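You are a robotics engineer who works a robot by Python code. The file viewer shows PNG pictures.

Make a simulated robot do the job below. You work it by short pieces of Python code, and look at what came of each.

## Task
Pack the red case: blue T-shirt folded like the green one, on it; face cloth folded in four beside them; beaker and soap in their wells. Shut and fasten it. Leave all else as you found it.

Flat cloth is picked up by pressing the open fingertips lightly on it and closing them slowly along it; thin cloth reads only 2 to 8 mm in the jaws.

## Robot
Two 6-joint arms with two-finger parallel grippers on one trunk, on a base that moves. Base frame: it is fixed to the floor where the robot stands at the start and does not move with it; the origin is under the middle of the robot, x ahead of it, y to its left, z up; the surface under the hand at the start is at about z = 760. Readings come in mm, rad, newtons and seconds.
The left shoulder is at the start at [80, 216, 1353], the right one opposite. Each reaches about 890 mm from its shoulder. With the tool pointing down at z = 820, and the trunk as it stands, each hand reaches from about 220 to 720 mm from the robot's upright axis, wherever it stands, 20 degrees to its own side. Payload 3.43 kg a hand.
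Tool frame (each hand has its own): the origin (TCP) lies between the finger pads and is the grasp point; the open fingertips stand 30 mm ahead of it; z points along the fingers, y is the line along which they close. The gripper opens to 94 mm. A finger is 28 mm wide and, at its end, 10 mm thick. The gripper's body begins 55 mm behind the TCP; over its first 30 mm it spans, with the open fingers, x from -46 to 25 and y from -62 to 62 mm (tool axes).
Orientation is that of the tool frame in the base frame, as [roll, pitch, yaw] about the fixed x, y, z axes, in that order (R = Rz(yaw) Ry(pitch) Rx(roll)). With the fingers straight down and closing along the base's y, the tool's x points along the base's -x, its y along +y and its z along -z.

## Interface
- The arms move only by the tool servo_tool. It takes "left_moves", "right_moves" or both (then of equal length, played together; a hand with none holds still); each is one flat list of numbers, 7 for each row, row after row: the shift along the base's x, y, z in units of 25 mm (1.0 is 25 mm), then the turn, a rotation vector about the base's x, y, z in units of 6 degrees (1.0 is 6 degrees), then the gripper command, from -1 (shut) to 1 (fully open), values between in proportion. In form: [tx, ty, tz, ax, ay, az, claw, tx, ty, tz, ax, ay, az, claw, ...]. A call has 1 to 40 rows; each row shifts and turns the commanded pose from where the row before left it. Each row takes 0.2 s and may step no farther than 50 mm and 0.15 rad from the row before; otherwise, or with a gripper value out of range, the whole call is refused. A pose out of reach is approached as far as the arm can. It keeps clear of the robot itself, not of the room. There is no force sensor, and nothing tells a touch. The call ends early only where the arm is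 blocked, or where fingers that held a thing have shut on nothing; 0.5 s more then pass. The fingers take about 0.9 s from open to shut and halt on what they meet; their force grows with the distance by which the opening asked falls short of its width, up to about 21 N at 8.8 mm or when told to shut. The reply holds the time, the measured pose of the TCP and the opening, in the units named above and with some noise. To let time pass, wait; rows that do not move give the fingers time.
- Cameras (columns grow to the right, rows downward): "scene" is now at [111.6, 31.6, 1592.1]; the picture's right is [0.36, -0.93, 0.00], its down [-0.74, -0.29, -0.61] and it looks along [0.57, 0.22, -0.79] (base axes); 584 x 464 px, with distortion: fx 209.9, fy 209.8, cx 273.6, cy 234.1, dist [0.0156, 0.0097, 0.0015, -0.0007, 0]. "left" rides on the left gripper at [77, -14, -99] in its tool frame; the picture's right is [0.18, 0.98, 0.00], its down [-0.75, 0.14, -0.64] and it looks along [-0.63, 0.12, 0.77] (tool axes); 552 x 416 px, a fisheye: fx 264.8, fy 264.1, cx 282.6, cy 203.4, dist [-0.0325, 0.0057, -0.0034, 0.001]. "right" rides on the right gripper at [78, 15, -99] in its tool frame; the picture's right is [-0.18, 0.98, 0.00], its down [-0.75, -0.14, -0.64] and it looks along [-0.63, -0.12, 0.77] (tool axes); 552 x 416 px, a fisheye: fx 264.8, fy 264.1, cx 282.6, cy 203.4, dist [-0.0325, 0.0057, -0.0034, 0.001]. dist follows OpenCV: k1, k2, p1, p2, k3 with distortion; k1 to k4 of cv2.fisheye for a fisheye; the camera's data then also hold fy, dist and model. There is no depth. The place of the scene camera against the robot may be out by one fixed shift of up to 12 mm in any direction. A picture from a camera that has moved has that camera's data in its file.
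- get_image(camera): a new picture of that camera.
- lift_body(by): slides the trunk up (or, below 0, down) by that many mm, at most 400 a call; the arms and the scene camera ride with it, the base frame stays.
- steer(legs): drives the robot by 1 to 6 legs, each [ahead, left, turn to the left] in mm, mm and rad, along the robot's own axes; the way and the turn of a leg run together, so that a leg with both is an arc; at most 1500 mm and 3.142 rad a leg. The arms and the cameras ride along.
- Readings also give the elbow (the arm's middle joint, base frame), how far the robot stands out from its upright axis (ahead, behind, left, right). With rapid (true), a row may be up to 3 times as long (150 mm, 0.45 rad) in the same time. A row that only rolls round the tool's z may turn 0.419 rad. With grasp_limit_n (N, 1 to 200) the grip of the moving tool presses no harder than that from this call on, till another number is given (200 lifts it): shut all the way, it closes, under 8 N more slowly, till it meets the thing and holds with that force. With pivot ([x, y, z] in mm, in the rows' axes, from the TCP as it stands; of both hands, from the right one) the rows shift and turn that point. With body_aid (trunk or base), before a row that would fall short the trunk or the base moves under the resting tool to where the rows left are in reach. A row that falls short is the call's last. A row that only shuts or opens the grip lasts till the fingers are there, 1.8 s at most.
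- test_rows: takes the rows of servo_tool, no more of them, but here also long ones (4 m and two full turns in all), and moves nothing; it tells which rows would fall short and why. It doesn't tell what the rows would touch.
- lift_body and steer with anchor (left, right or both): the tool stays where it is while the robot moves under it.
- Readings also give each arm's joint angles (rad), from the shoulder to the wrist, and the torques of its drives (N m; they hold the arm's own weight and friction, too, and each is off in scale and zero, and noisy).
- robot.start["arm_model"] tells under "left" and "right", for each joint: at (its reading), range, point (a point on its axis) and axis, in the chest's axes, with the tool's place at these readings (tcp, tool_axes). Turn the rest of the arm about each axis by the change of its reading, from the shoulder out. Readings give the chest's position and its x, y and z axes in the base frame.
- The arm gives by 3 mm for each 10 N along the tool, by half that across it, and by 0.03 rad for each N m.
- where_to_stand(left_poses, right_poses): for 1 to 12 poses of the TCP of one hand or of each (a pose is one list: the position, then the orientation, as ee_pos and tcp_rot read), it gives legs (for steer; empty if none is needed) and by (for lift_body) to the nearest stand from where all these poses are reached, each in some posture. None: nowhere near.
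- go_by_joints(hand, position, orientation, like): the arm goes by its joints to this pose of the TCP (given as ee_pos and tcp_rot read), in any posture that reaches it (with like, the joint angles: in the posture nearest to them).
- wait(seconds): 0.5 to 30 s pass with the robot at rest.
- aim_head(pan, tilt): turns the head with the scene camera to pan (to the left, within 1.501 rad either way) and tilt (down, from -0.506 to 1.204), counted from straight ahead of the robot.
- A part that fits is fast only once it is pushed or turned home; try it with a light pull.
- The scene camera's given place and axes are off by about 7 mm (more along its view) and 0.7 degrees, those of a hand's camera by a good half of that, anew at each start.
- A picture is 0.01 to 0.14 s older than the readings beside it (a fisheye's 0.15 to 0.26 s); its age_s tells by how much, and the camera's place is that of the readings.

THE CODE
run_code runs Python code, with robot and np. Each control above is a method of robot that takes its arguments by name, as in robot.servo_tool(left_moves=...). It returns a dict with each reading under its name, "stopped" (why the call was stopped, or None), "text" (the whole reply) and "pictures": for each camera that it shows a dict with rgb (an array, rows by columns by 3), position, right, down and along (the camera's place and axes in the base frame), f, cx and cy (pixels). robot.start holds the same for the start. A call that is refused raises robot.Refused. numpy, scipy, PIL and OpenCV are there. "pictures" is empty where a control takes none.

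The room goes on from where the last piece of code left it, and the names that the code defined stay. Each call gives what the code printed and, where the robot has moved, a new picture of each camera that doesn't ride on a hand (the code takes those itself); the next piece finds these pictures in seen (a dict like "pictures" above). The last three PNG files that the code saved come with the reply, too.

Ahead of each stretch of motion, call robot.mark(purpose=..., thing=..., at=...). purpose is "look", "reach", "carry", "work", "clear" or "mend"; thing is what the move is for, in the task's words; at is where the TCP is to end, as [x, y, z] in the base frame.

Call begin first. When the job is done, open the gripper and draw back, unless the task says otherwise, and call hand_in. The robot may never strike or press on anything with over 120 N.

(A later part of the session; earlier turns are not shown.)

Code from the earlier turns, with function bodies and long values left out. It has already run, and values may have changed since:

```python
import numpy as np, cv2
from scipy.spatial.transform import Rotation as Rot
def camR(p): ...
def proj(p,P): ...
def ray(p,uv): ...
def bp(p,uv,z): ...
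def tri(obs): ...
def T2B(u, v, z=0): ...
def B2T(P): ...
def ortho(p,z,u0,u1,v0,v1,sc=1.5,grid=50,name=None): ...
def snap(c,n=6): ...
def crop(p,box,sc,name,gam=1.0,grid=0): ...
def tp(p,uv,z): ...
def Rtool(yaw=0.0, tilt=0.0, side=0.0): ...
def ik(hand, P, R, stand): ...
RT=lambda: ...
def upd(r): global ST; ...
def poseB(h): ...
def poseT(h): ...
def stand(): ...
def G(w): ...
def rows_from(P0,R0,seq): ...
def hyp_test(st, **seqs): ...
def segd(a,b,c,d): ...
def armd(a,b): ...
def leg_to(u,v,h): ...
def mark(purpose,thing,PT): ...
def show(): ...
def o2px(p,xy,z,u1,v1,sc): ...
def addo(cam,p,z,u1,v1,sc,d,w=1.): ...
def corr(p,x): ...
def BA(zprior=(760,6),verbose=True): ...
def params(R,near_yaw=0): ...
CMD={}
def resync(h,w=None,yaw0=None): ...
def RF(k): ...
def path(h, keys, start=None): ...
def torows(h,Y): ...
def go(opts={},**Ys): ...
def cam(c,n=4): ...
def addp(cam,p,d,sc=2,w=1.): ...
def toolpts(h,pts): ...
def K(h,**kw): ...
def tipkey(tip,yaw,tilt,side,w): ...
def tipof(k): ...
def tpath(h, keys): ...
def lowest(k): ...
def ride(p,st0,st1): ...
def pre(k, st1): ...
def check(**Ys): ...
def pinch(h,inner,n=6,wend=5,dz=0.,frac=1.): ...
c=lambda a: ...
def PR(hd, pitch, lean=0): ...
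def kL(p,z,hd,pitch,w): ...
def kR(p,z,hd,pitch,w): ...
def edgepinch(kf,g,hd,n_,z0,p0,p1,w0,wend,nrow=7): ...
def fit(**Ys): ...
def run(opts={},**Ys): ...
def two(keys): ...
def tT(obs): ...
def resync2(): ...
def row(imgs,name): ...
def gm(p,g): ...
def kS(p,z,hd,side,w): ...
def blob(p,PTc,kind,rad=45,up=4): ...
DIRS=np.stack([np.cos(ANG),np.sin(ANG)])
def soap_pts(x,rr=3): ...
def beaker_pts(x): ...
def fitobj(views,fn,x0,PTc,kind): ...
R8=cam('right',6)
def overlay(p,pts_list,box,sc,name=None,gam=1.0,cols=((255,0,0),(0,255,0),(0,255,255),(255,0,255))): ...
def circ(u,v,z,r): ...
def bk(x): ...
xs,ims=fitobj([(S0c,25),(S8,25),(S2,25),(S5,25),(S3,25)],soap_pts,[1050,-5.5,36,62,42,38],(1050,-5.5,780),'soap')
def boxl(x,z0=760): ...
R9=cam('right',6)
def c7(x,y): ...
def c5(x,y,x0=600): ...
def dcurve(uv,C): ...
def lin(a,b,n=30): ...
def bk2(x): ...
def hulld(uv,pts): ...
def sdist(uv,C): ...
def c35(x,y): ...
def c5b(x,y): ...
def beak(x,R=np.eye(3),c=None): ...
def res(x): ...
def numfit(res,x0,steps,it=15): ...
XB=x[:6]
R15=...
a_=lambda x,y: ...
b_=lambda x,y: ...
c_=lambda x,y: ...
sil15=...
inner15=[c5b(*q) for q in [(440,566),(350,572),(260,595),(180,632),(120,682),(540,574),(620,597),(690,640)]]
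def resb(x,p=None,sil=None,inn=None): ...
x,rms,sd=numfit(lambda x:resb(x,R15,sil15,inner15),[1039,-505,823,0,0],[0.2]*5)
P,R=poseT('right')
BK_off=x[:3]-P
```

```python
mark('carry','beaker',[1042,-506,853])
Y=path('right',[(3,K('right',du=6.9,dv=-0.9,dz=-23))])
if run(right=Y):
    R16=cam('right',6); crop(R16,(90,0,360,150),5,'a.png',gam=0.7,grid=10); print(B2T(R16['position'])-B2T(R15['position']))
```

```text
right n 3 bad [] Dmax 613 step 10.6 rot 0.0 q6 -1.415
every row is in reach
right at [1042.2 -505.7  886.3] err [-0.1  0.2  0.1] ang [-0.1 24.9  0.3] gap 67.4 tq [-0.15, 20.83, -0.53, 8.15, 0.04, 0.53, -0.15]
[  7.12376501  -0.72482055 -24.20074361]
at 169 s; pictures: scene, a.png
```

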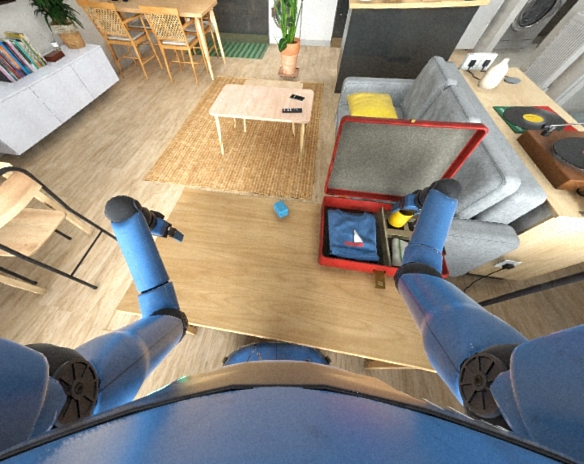

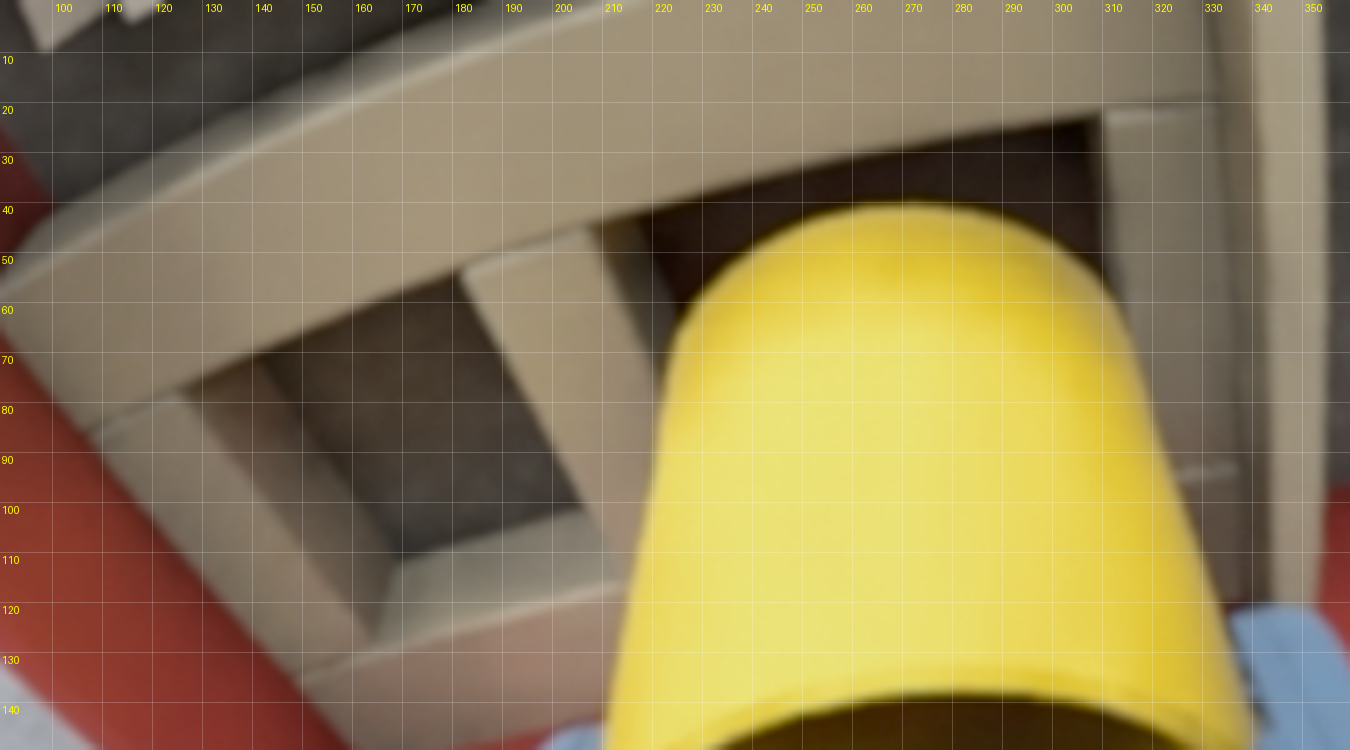

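```python
d_=lambda x,y:(R16,np.array([90+x/5-.5,y/5-.5]))
pairs=dict(bnL=((1080,94),(1103,110)),bnR=((623,191),(588,223)),snL=((503,230),(457,269)),snR=((245,337),(182,390)),sfR=((409,586),(370,650)),wallR=((157,382),(88,436)),wallR2=((338,612),(294,680)),sfloor=((432,511),(398,562)))
for n,(p,q) in pairs.items(): print(n,tT([a_(*p),d_(*q)]))
for z in (789,791,793,795,797):
    D_=np.array([tp(*a_(*p),z)[:2]-tp(*d_(*q),z)[:2] for n,(p,q) in pairs.items() if n!='sfloor'])
    print(z,'rms',np.round(np.sqrt((D_**2).mean(0)),2),'spread',np.round(D_.std(0),2),[(n,tp(*d_(*q),z)[:2].tolist()) for n,(p,q) in pairs.items() if n!='sfloor'])
```

```text
bnL (array([1082.3, -459.1,  640.8]), [1.2, 1.2])
bnR (array([1023.4, -549.4,  765. ]), [0.5, 0.5])
snL (array([1018.5, -567.6,  775.9]), [0.3, 0.3])
snR (array([1015.3, -615.3,  784.7]), [0.2, 0.2])
sfR (array([1083.2, -615.7,  786.4]), [0.4, 0.4])
wallR (array([1013.7, -633.4,  788.4]), [0.6, 0.6])
wallR2 (array([1076.1, -626.8,  795.7]), [0.4, 0.4])
sfloor (array([1093.7, -623.3,  750. ]), [0.3, 0.3])
789 rms [0.99 0.31] spread [0.33 0.3 ] [('bnL', [1010.9, -473.2]), ('bnR', [1011.4, -542.0]), ('snL', [1011.8, -562.0]), ('snR', [1012.9, -612.0]), ('sfR', [1080.3, -613.7]), ('wallR', [1012.7, -632.7]), ('wallR2', [1081.8, -632.6])]
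791 rms [1.09 0.37] spread [0.32 0.32] [('bnL', [1009.9, -473.4]), ('bnR', [1010.4, -541.4]), ('snL', [1010.8, -561.1]), ('snR', [1011.9, -610.5]), ('sfR', [1078.5, -612.2]), ('wallR', [1011.7, -631.0]), ('wallR2', [1079.9, -630.8])]
793 rms [1.16 0.5 ] spread [0.34 0.34] [('bnL', [1008.9, -473.6]), ('bnR', [1009.4, -540.7]), ('snL', [1009.8, -560.2]), ('snR', [1010.9, -609.0]), ('sfR', [1076.6, -610.6]), ('wallR', [1010.7, -629.2]), ('wallR2', [1078.1, -629.0])]
795 rms [1.22 0.68] spread [0.3  0.44] [('bnL', [1008.0, -473.8]), ('bnR', [1008.5, -540.1]), ('snL', [1008.8, -559.3]), ('snR', [1009.9, -607.4]), ('sfR', [1074.8, -609.1]), ('wallR', [1009.7, -627.4]), ('wallR2', [1076.2, -627.3])]
797 rms [1.29 0.79] spread [0.35 0.52] [('bnL', [1007.0, -474.1]), ('bnR', [1007.5, -539.5]), ('snL', [1007.9, -558.4]), ('snR', [1008.9, -605.9]), ('sfR', [1073.0, -607.6]), ('wallR', [1008.7, -625.7]), ('wallR2', [1074.4, -625.5])]
at 169 s; pictures: none, as the robot has not moved
```

```python
Y=path('right',[(2,K('right',du=0.6,dv=-0.4,dz=-13)),(5,K('right',du=0.6,dv=-0.4,dz=-33))])
if run(right=Y):
    R17=cam('right',6); crop(R17,(0,0,552,416),2,'a.png',gam=0.7)
```

```text
right n 5 bad [] Dmax 628 step 7.9 rot 0.0 q6 -1.34
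every row is in reach
right at [1043.  -506.8  853.6] err [ 0.2 -0.5  0.4] ang [-0.1 24.9  0.3] gap 67.4 tq [-0.05, 20.76, 0.52, 7.91, 0.09, 0.55, -0.06]
at 170 s; pictures: scene, a.png
```

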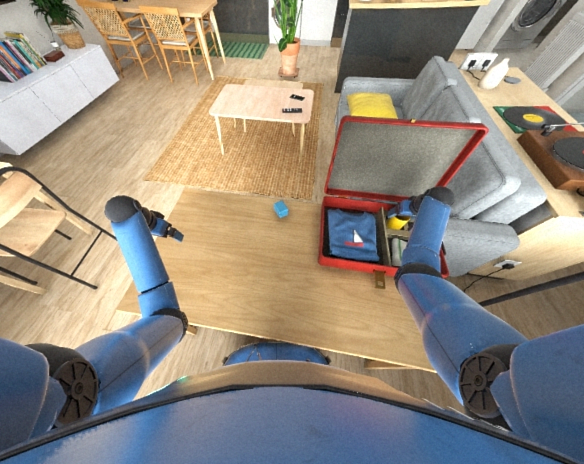

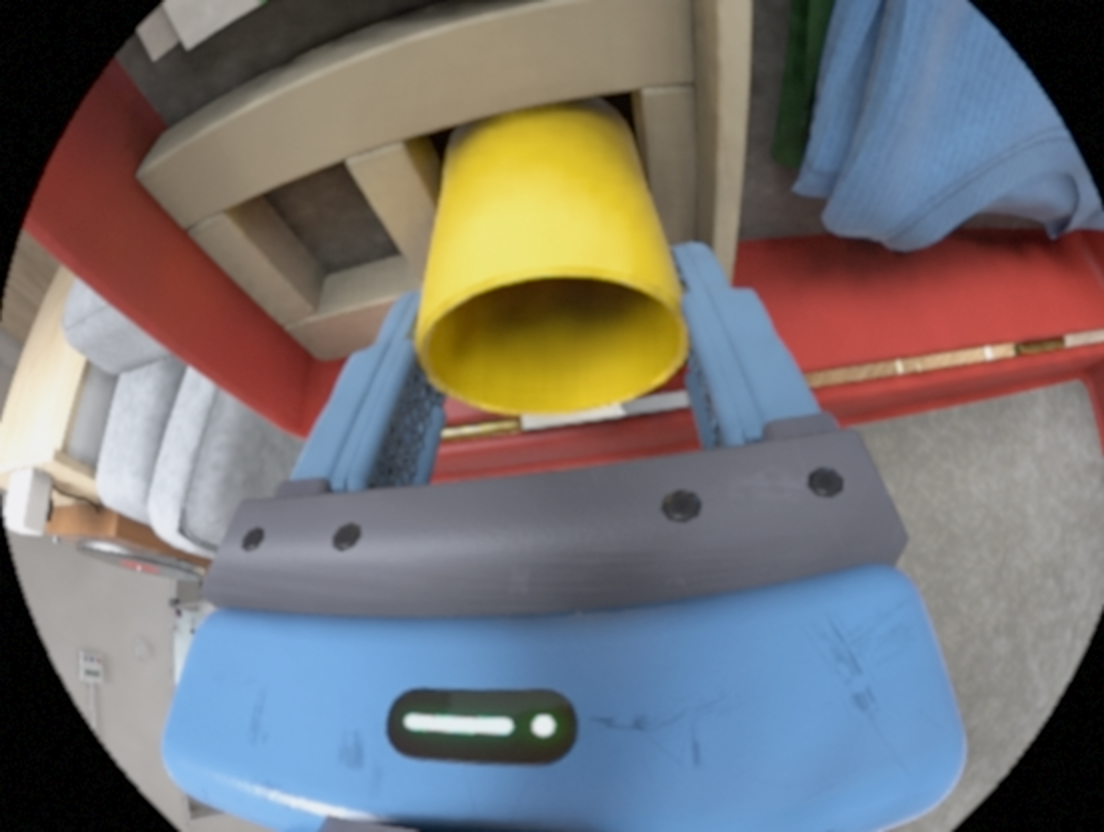

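```python
mark('carry','beaker',[1043,-506,851])
go(right=np.array([K('right',dz=-2.5)]))
mark('clear','beaker',[1030,-500,900])
go({'grasp_limit_n':200},right=np.array([K('right',w=82)]))
R18=cam('right',4); crop(R18,(0,0,552,416),2,'a.png',gam=0.7)
```

```text
right at [1042.7 -506.5  853.4] err [-0.1 -0.2  2.7] ang [-0.1 25.   0.2] gap 67.4 tq [0.51, 19.67, -0.02, 7.09, 0.07, 0.45, -0.08]
right at [1043.2 -506.7  850.9] err [ 0.3 -0.4  0.2] ang [-0.  25.   0.2] gap 82.3 tq [0.55, 20.11, 0.11, 8.54, 0.15, 0.35, -0.15]
at 171 s; pictures: scene, a.png
```

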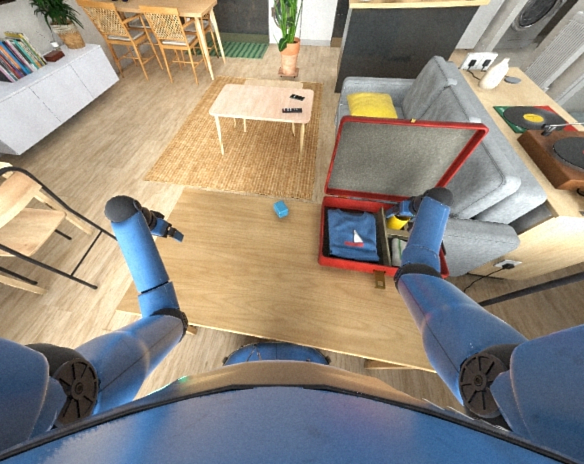

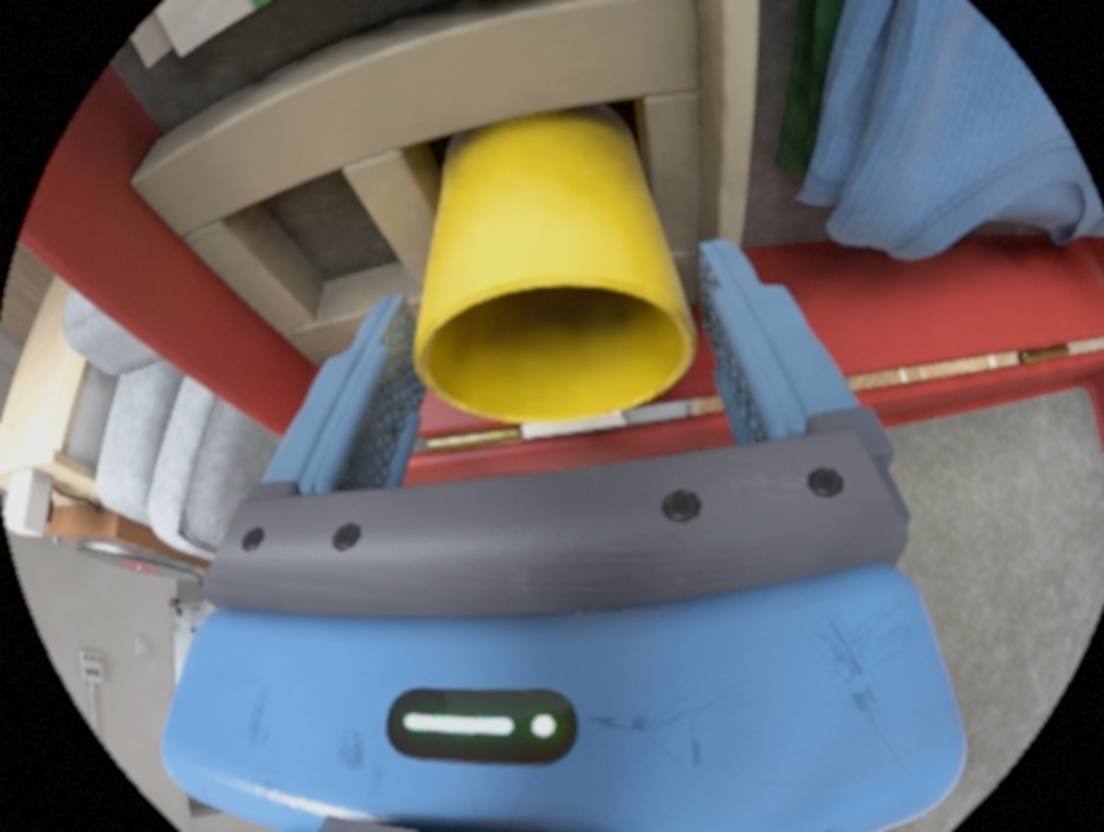

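```python
mark('reach','soap',[1030,-20,845])
Y=tpath('right',[(3,[1040,-504,870,0,25,0,82]),(6,[1025,-420,885,5,25,0,78]),(12,[1025,-170,872,25,26,0,70]),(17,[1040,-12.5,818,36,26,0,66])])
print(np.round([np.r_[tipof(y),lowest(y)] for y in Y],0))
if run(right=Y):
    R19=cam('right',6); S19=cam('scene',6); overlay(R19,boxl(xs),(0,0,552,416),2,'a.png',gam=0.9)
```

```text
[[1052. -506.  837.  831.]
 [1046. -505.  856.  850.]
 [1040. -504.  870.  864.]
 [1034. -489.  877.  871.]
 [1028. -456.  883.  877.]
 [1025. -420.  885.  879.]
 [1025. -384.  885.  879.]
 [1025. -342.  883.  877.]
 [1025. -297.  881.  875.]
 [1025. -252.  879.  873.]
 [1025. -209.  876.  869.]
 [1025. -170.  872.  866.]
 [1026. -132.  864.  858.]
 [1030.  -91.  852.  846.]
 [1034.  -55.  837.  831.]
 [1038.  -27.  825.  819.]
 [1040.  -12.  818.  812.]]
right n 17 bad [] Dmax 644 step 44.4 rot 0.066 q6 -1.542
every row is in reach
right at [1028.8  -20.3  845.4] err [-0.6 -0.1  0.4] ang [35.8 26.  -0.1] gap 67.4 tq [0.85, 21.5, -0.11, 7.88, 0.15, 0.4, -0.15]
at 175 s; pictures: scene, a.png
```

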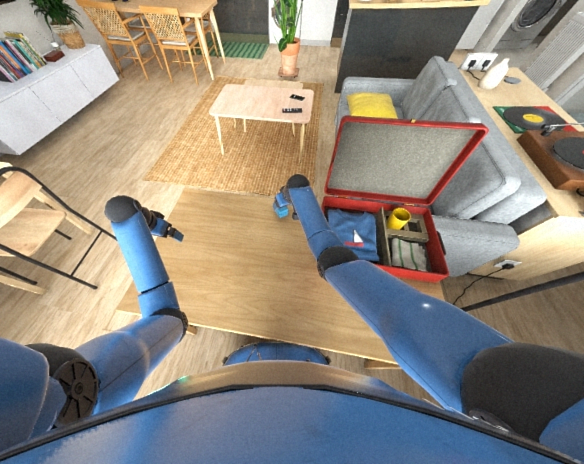

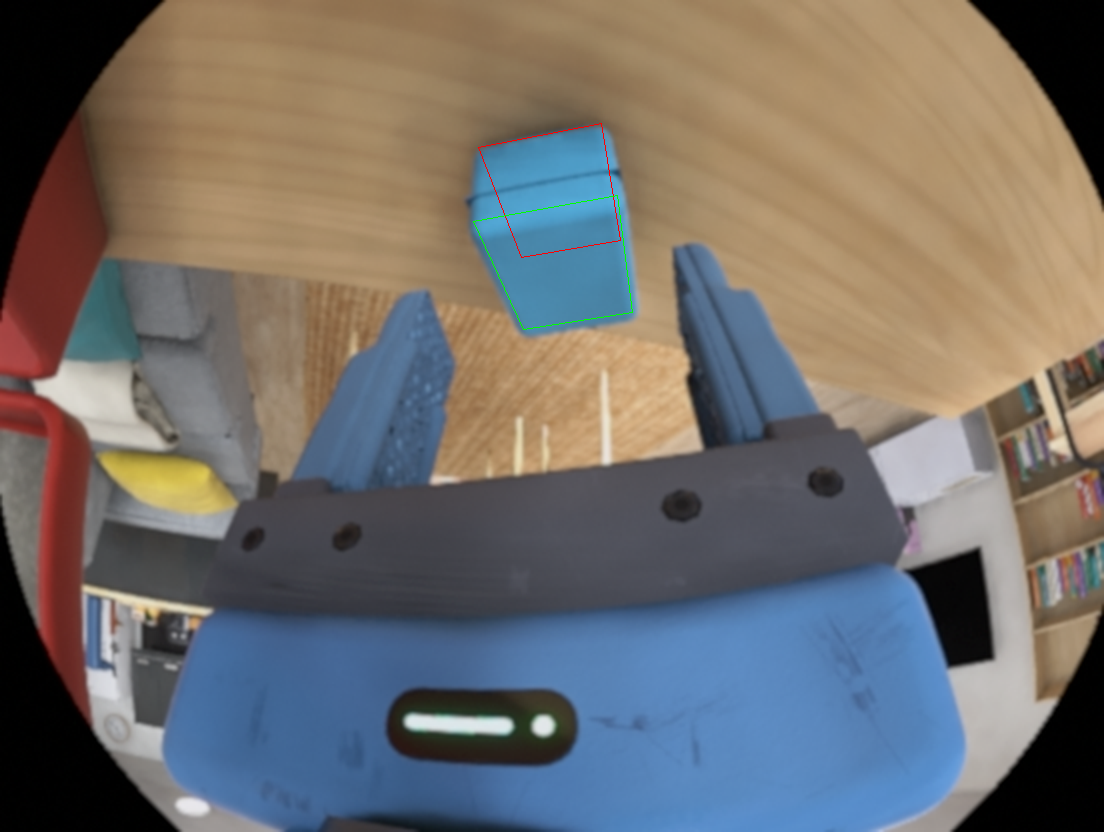

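```python
def soap_mask(p,c,rad,up=4,thr=0.12):
    return blob(p,c,'soap',rad=rad,up=up)
b19=blob(R19,(1050,-5,790),'soap',rad=58); b9=blob(R9,(1050,-5,780),'soap',rad=45)
row([b19[1],b9[1]],'b.png')
def resS(x):
    P=soap_pts(x[:6],x[8]); r=list((proj(R19,P)@DIRS).max(0)-(b19[0]@DIRS).max(0))
    r+=list(((proj(R9,P)+x[6:8])@DIRS).max(0)-(b9[0]@DIRS).max(0))+list(x[6:8]*0.3)
    return np.array(r)
x,rms,sd=numfit(resS,np.r_[xs,0,0,3],[0.2]*9); print(np.round(x,1).tolist(),rms,np.round(sd,2).tolist()); XS=x[:6]
overlay(R19,boxl(XS),(215,45,335,185),7,'a.png')
```

```text
[1052.6, -3.9, 35.9, 64.9, 46.3, 38.4, 2.7, -0.9, 3.4] 0.8786678891670479 [0.97, 0.6, 0.42, 2.03, 0.7, 1.31, 0.37, 0.35, 0.98]
at 175 s; pictures: b.png, a.png
```

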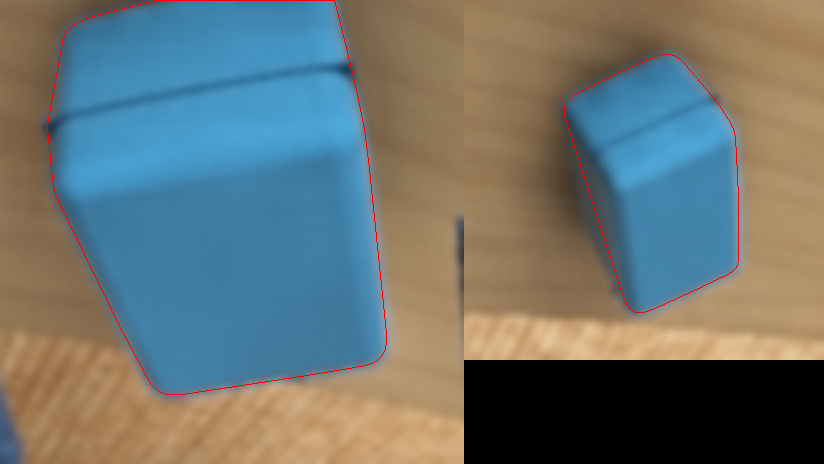

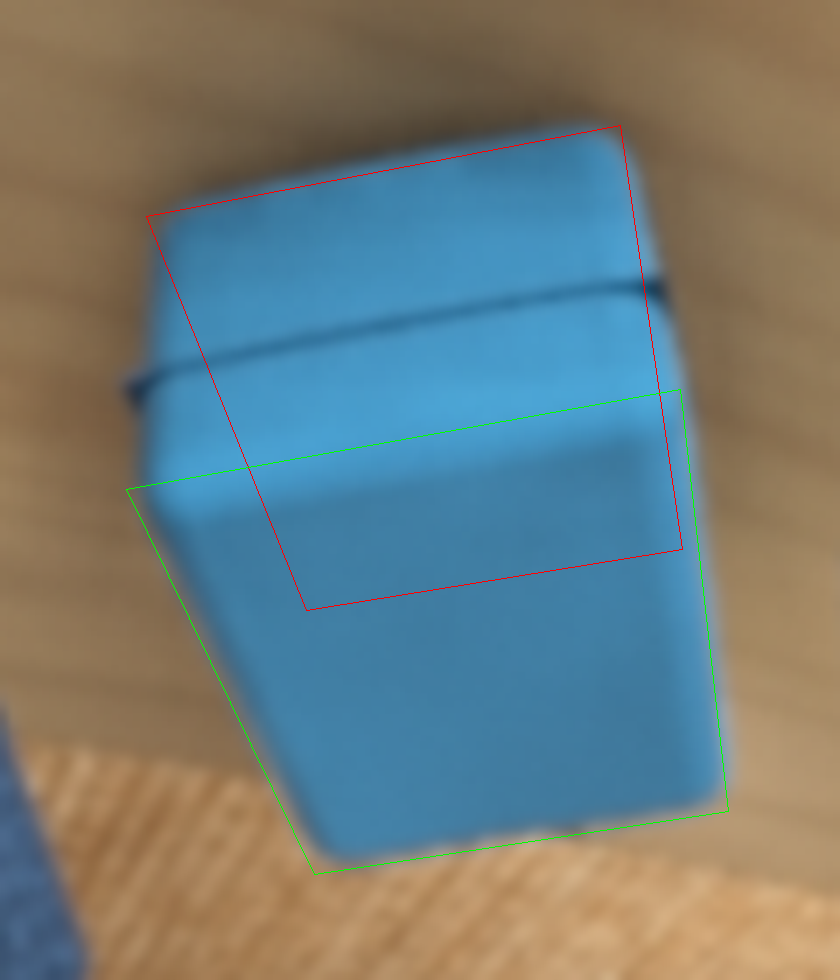

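```python
b19=blob(R19,(1050,-5,783),'soap',rad=68)
x,rms,sd=numfit(resS,np.r_[XS,0,0,3],[0.2]*9); print(np.round(x,1).tolist(),rms,np.round(sd,2).tolist()); XS=x[:6]
# finger outer profile (left finger) in tool axes
P,R=poseB('right')
def toolpt(p,uv,xt):
    o=R.T@(np.array(p['position'])-P); d=R.T@ray(p,np.array(uv,float)); return np.round(o+d*(xt-o[0])/d[0],1)
print([toolpt(R19,(a/2-.25,b/2-.25),14).tolist() for a,b in [(673,248),(708,247),(731,290),(752,291),(790,365),(818,413),(833,414),(762,425)]])
tip=np.array([XS[0]+4*np.cos(np.radians(36)),XS[1]+4*np.sin(np.radians(36)),788]); print(tip)
if abs(tip[0]-1055)<3 and abs(tip[1]+2)<3:
    mark('reach','soap',tipkey(tip,36,26,0,0)[:3])
    Y=tpath('right',[(4,np.r_[tip,36,26,0,62])])
    if run(right=Y):
        R20=cam('right',6); overlay(R20,boxl(XS),(0,0,552,416),2,'a.png',gam=0.9)
```

```text
[1049.7, -5.3, 36.4, 62.2, 45.2, 41.2, 2.0, 0.1, 3.2] 0.5123924402827247 [0.55, 0.34, 0.25, 1.14, 0.42, 0.75, 0.22, 0.21, 0.56]
[[14.0, 33.0, 24.9], [14.0, 42.1, 22.9], [14.0, 41.8, -1.7], [14.0, 46.4, -3.2], [14.0, 45.6, -31.2], [14.0, 46.2, -44.5], [14.0, 48.6, -45.3], [14.0, 36.1, -45.3]]
[1052.92179187   -2.91228277  788.        ]
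right n 4 bad [] Dmax 672 step 11.0 rot 0.0 q6 -1.112
every row is in reach
right at [1041.8  -10.7  815.4] err [-0.4 -0.   0.4] ang [35.8 25.9 -0. ] gap 61.4 tq [0.32, 22.63, 0.25, 7.58, 0.05, 0.27, -0.12]
at 176 s; pictures: scene, a.png
```

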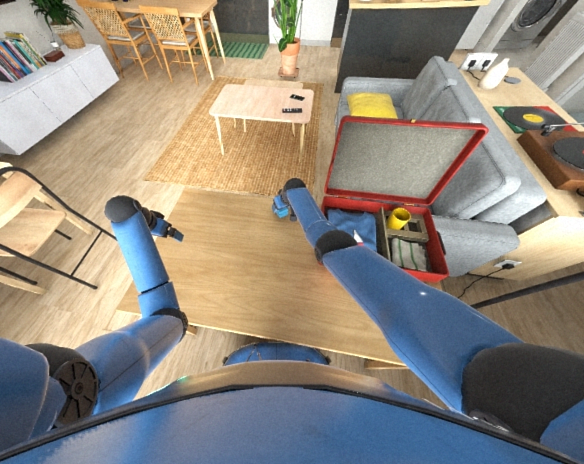

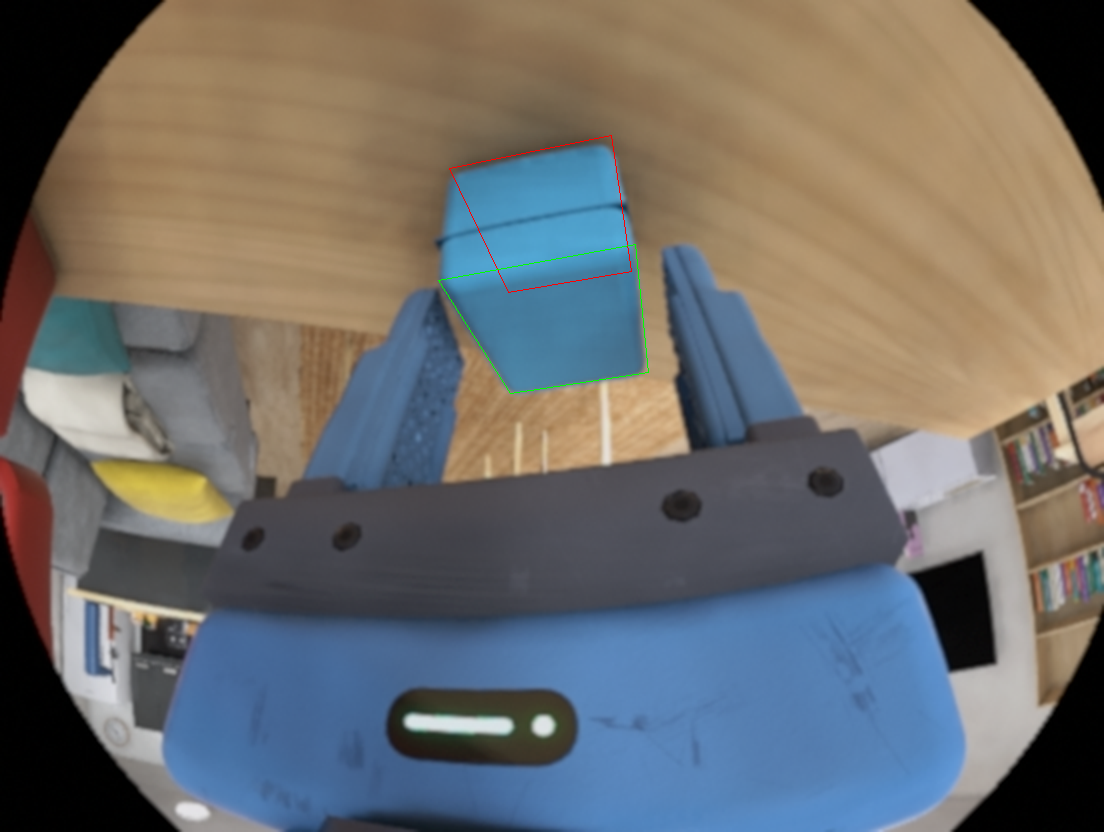

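```python
b20=blob(R20,(1050,-5,783),'soap',rad=75,up=4)
mark('reach','soap',CMD['right'][:3])
go({'grasp_limit_n':16},right=np.array([K('right',w=0)]))
R21=cam('right',6); crop(R21,(195,50,355,215),6,'a.png',grid=10)
```

```text
right at [1042.2  -10.5  816.1] err [-0.   0.1  1.1] ang [35.8 25.9 -0. ] gap 45.5 tq [0.41, 22.75, -0.12, 7.39, 0.03, 0.63, -0.1]
at 178 s; pictures: scene, a.png
```

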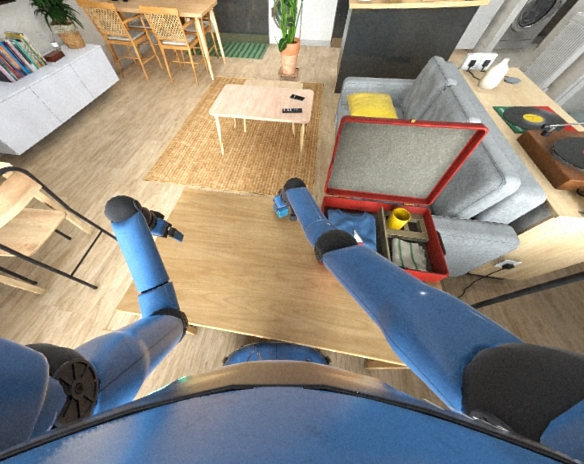

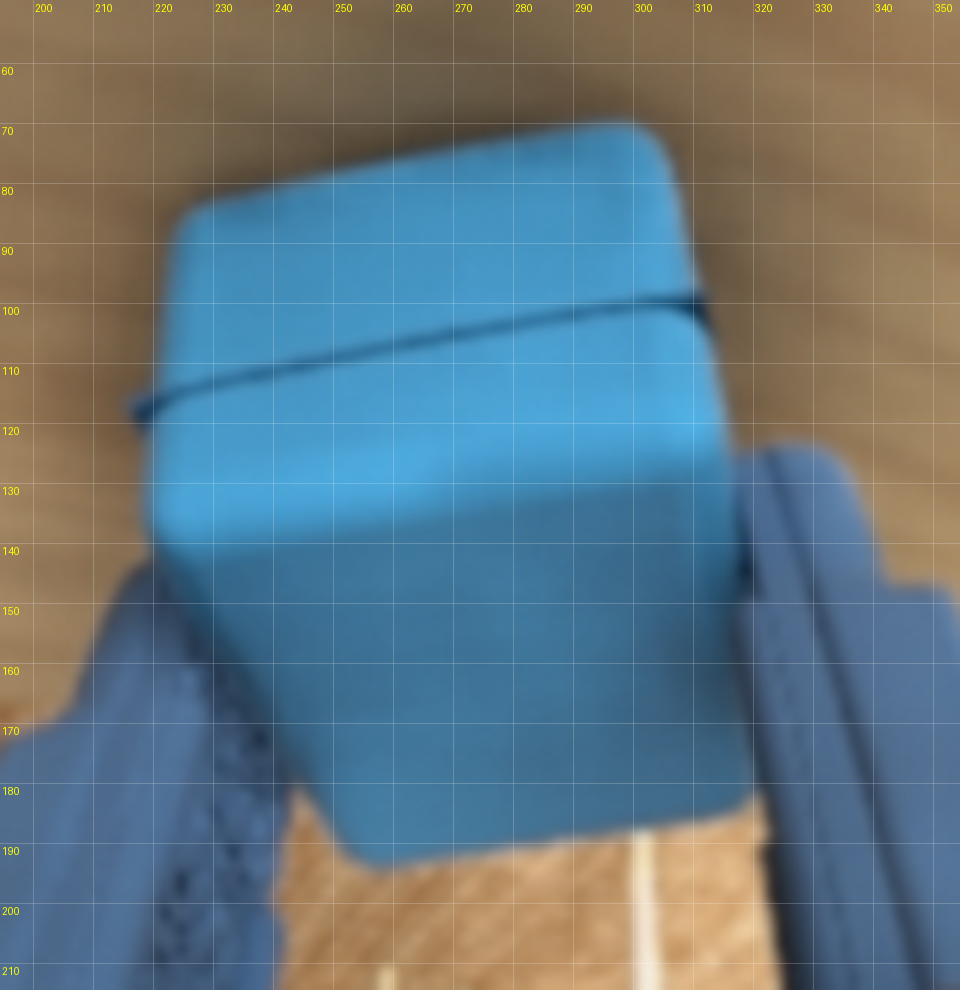

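```python
mark('carry','soap',[1037,-587,822])
Y=tpath('right',[(3,[1046,-15,842,35,26,0,0]),(6,[1032,-100,885,29,26,0,0]),(12,[1025,-360,903,11,26,0,0]),(17,[1036,-555,899,1,26,0,0]),(19,[1044,-586,880,0,26,0,0]),(23,[1050,-586.7,829,0,26,0,0])])
print(np.round([np.r_[tipof(y),lowest(y)] for y in Y],0))
if run(right=Y):
    R22=cam('right',6); crop(R22,(0,0,552,416),2,'a.png',gam=0.7); crop(R22,(170,10,390,215),5,'b.png',gam=0.7,grid=10)
```

```text
[[1052.   -4.  802.  795.]
 [1049.   -9.  822.  816.]
 [1046.  -15.  842.  836.]
 [1041.  -33.  859.  853.]
 [1036.  -65.  875.  869.]
 [1032. -100.  885.  879.]
 [1030. -137.  890.  884.]
 [1028. -179.  894.  888.]
 [1027. -224.  898.  892.]
 [1026. -271.  901.  895.]
 [1025. -317.  902.  896.]
 [1025. -360.  903.  897.]
 [1026. -403.  903.  897.]
 [1027. -448.  902.  896.]
 [1030. -491.  902.  895.]
 [1033. -528.  900.  894.]
 [1036. -555.  899.  893.]
 [1040. -576.  892.  886.]
 [1044. -586.  880.  874.]
 [1046. -586.  867.  860.]
 [1048. -587.  851.  844.]
 [1049. -587.  837.  831.]
 [1050. -587.  829.  823.]]
right n 23 bad [] Dmax 665 step 46.1 rot 0.057 q6 -1.583
every row is in reach
right at [1036.3 -586.6  855.8] err [-0.6  0.1 -0.2] ang [ 0.1 25.8  0.2] gap 45.3 tq [-0.13, 23.04, -0.7, 8.26, 0.31, 0.47, -0.11]
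at 182 s; pictures: scene, a.png, b.png
```

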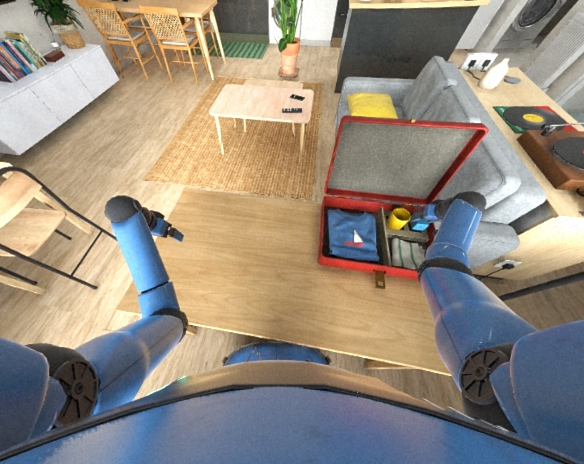

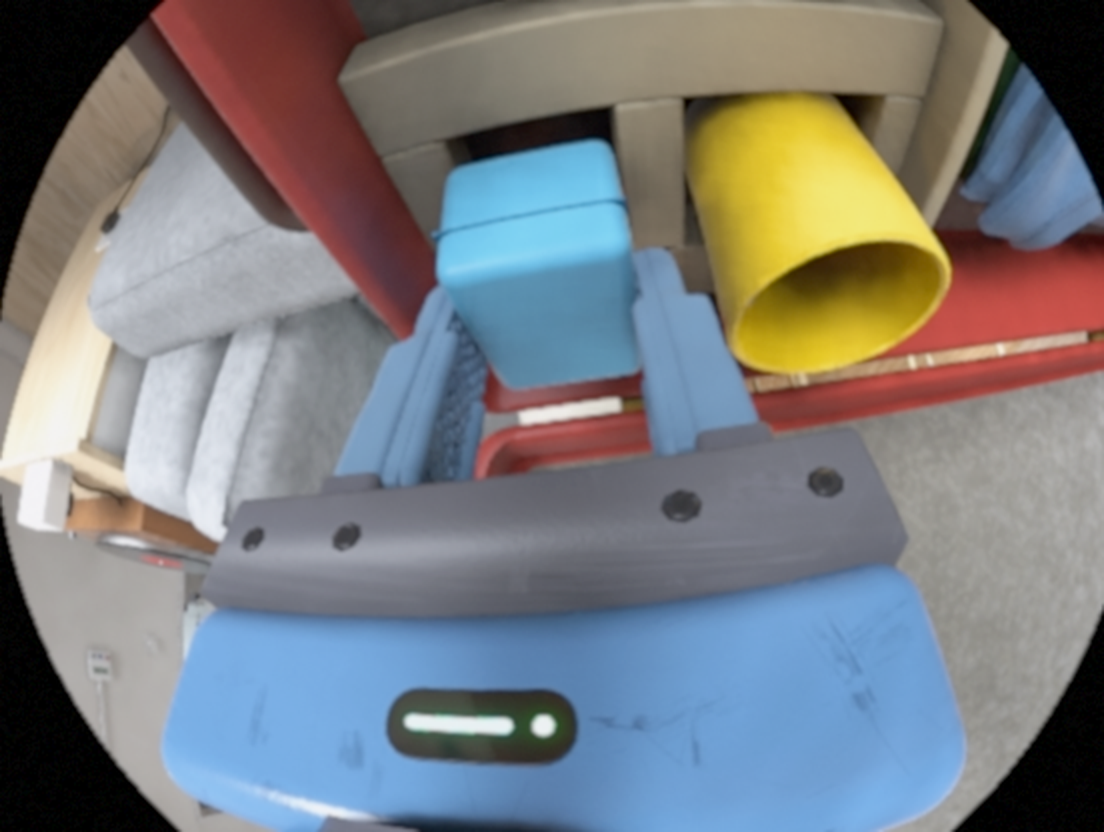

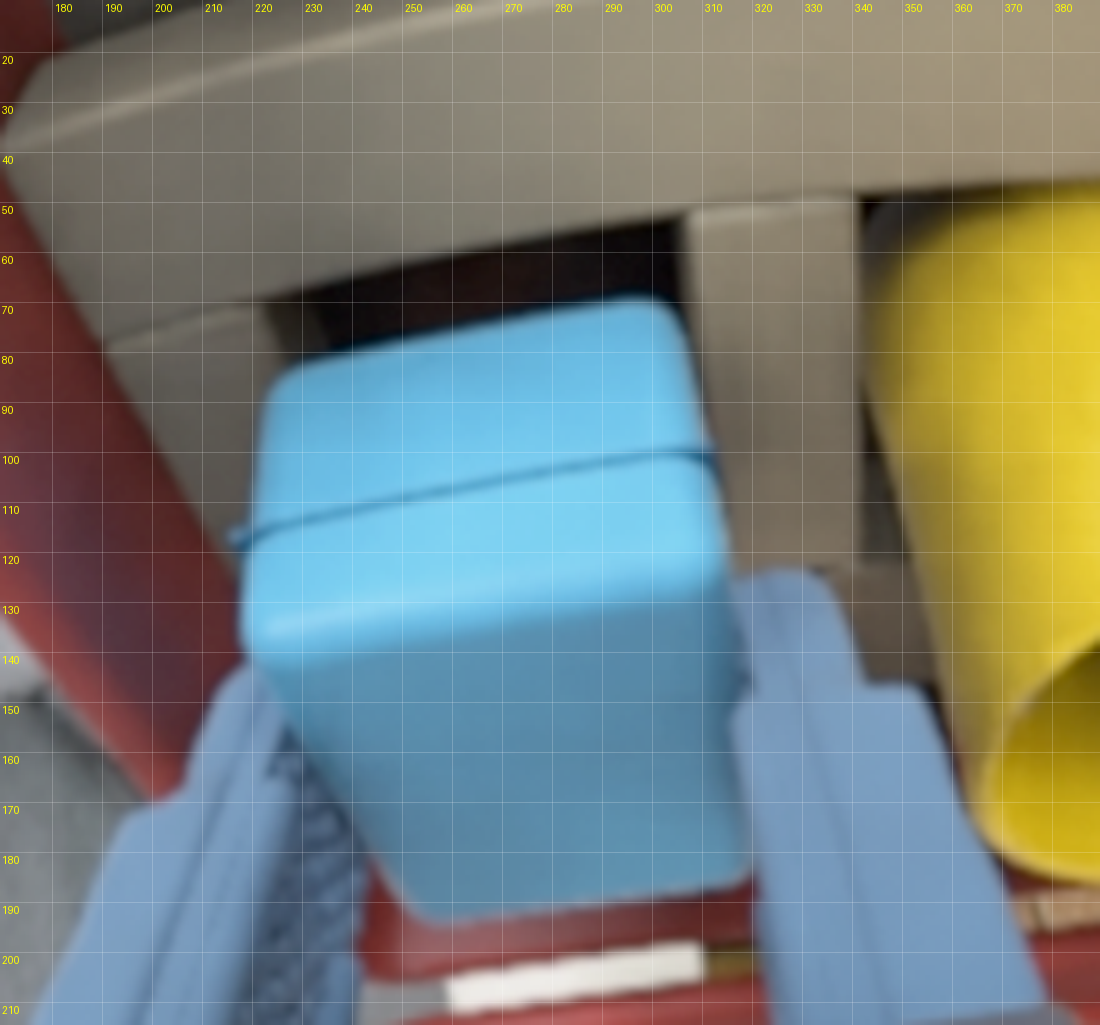

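```python
c6=lambda x,y: np.array([195+x/6-.5,50+y/6-.5])
sil21=[c6(*q) for q in [(200,205),(300,183),(450,147),(590,120),(640,123),(670,160),(690,245),(720,385),(735,460),(755,790),(735,815),(600,837),(450,862),(375,870),(340,850),(300,790),(141,510),(150,440),(162,320),(176,228)]]
def soap3(x,rr,z0=760,pitch=0):
    cu,cv,yaw,Ln,Wd,H=x; P=[]
    dirs=np.array([[np.cos(a)*np.cos(b),np.sin(a)*np.cos(b),np.sin(b)] for a in np.linspace(0,np.pi/2,5) for b in np.linspace(0,np.pi/2,5)])
    for s in [(a,b,c) for a in(-1,1) for b in(-1,1) for c in(-1,1)]:
        P.append((np.array([Ln/2-rr,Wd/2-rr,H/2-rr])+rr*dirs)*s)
    P=np.vstack(P)@Rot.from_euler('ZY',[yaw,pitch],degrees=True).as_matrix().T+[cu,cv,z0+H/2]
    return T2B(P[:,0],P[:,1],P[:,2])
def resS2(x):
    P=soap3(x[:6],x[6]); r=list((proj(R19,P)@DIRS).max(0)-(b19[0]@DIRS).max(0)-x[7])
    r+=list(((proj(R9,P)+x[8:10])@DIRS).max(0)-(b9[0]@DIRS).max(0)-x[7])+list(x[8:10]*0.3)+[x[7]]
    p=proj(R21,soap3(x[:6]+np.r_[x[10:13],0,0,0],x[6])); r+=[hulld(q,p) for q in sil21]+list(x[10:13]*0.7)
    return np.array(r)
x,rms,sd=numfit(resS2,np.r_[XS,3,0,0,0,0,0,0],[0.2]*13); print(np.round(x,1).tolist(),rms,np.round(sd,2).tolist()); XS=x[:6].copy(); RS=x[6]
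e5=lambda x,y: np.array([170+x/5-.5,10+y/5-.5])
sil22=[e5(*q) for q in [(285,368),(370,347),(500,318),(620,293),(660,296),(685,328),(700,395),(724,505),(733,570),(752,860),(735,885),(600,902),(470,924),(430,923),(405,905),(372,855),(238,630),(245,570),(256,470),(266,392)]]
def resS3(x): 
    p=proj(R22,soap3(np.r_[x[:3],XS[3:]],RS,x[3],x[4])); return np.array([hulld(q,p) for q in sil22]+[x[4]*0.5])
x,rms,sd=numfit(resS3,[1046,-587,0,801,0],[0.2]*5); print('held',np.round(x,1).tolist(),rms,np.round(sd,2).tolist())
print('near face',x[0]-XS[3]/2,'far',x[0]+XS[3]/2,'sides',x[1]+XS[4]/2,x[1]-XS[4]/2)
for z in (789,791,793): print(z,[(n,tp(R22,e5(*q),z)[:2].tolist()) for n,q in dict(snR=(264,301),snL=(683,213),bnR=(861,193),bfR=(861,566),wall=(108,347)).items()])
print(tT([(R22,e5(264,301)),d_(182,390)]),tT([(R22,e5(683,213)),d_(457,269)]),tT([(R22,e5(861,193)),d_(588,223)]))
```

```text
[1048.8, -5.8, 36.3, 64.8, 46.7, 43.3, 5.8, 0.8, 1.7, 0.2, 1.4, -1.1, -0.2] 0.3253758295537446 [0.27, 0.17, 0.16, 0.6, 0.14, 0.35, 0.28, 0.08, 0.12, 0.12, 0.13, 0.1, 0.23]
held [1042.8, -587.8, 0.6, 800.2, -0.4] 0.38532804897783796 [0.21, 0.09, 0.22, 0.24, 0.5]
near face 1010.4234228134471 far 1075.2161627067328 sides -564.4295243323852 -611.1160412411161
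789 [('snR', [1011.7, -611.2]), ('snL', [1010.9, -562.1]), ('bnR', [1010.8, -541.6]), ('bfR', [1078.9, -541.8]), ('wall', [1011.9, -631.5])]
791 [('snR', [1010.3, -610.5]), ('snL', [1009.6, -562.2]), ('bnR', [1009.5, -542.0]), ('bfR', [1076.5, -542.2]), ('wall', [1010.5, -630.5])]
793 [('snR', [1009.0, -609.9]), ('snL', [1008.3, -562.4]), ('bnR', [1008.2, -542.5]), ('bfR', [1074.1, -542.7]), ('wall', [1009.2, -629.6])]
(array([1012.2, -611.4,  789.1]), [0.6, 0.6]) (array([1011.8, -562.1,  788.2]), [0.3, 0.3]) (array([1010.9, -541.8,  789.5]), [0.3, 0.3])
at 182 s; pictures: none, as the robot has not moved
```

```python
Y=path('right',[(2,K('right',du=2.4,dv=1.1,dz=-7,dyaw=-0.3)),(6,K('right',du=2.4,dv=1.1,dz=-33,dyaw=-0.3))])
if run(right=Y):
    R23=cam('right',6); crop(R23,(0,0,552,416),2,'a.png',gam=0.7)
```

```text
right n 6 bad [] Dmax 666 step 8.1 rot 0.003 q6 -1.175
every row is in reach
right at [1039.5 -585.8  823.5] err [ 0.2 -0.2  0.5] ang [-0.4 25.8  0.2] gap 45.3 tq [0.15, 22.51, 0.27, 7.8, 0.14, 0.3, -0.08]
at 184 s; pictures: scene, a.png
```

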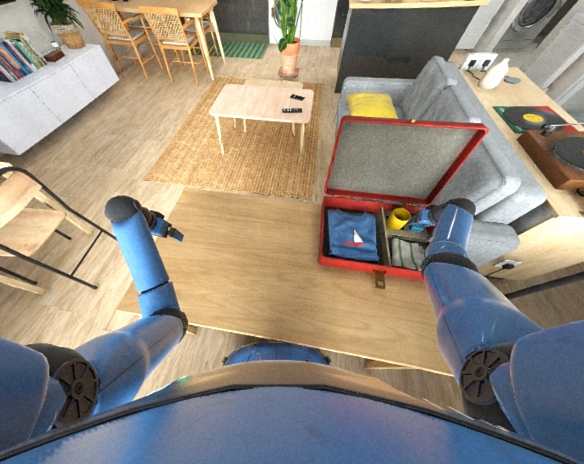

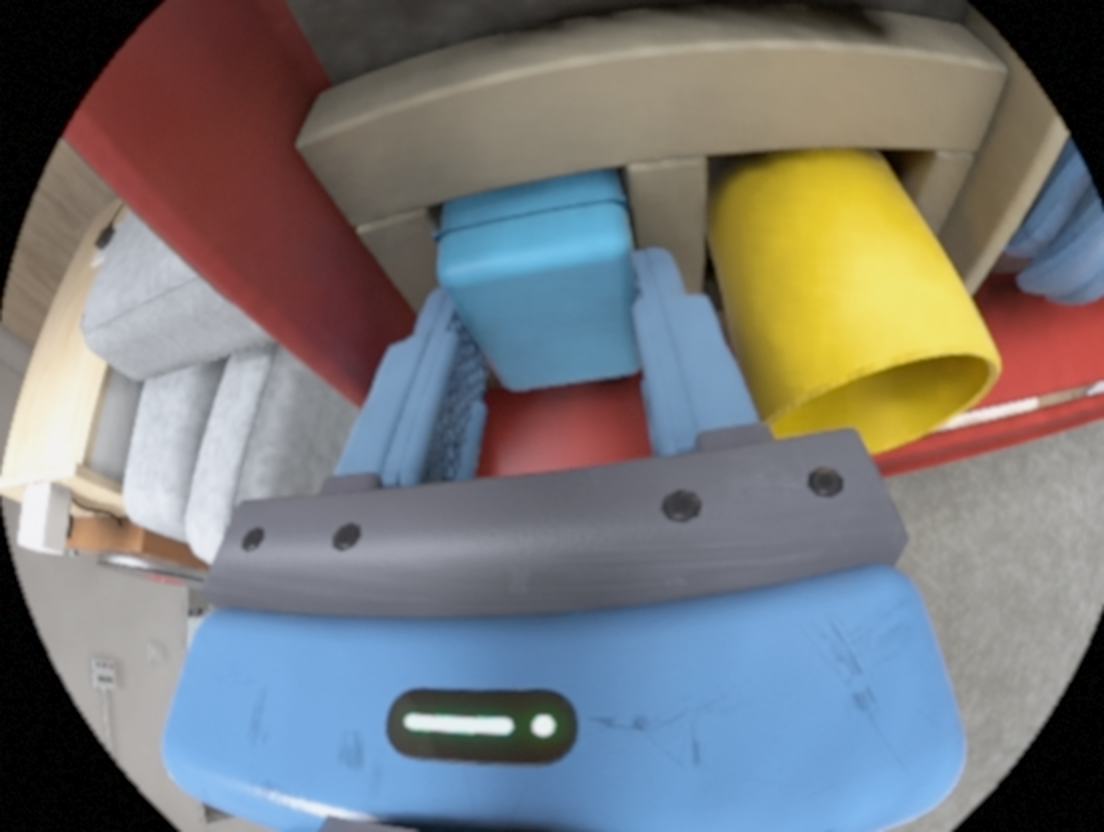

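```python
mark('clear','soap',[1010,-586,900])
go({'grasp_limit_n':200},right=np.array([K('right',w=53)]))
R24=cam('right',6); S24=cam('scene',12)
crop(R24,(0,0,552,416),1.5,'a.png',gam=0.7)
row([crop(S24,(365,262,400,297),16,None,gam=0.8,grid=5),crop(S24,(398,108,433,143),16,None,gam=0.8,grid=5)],'b.png')
crop(S24,(305,100,500,290),6,'c.png',gam=0.8,grid=10)
```

```text
right at [1039.  -586.   823.9] err [-0.2 -0.4  0.9] ang [-0.4 25.8  0.1] gap 53.4 tq [0.0, 22.16, 0.04, 7.23, 0.18, 0.35, -0.04]
at 185 s; pictures: scene, a.png, b.png, c.png
```

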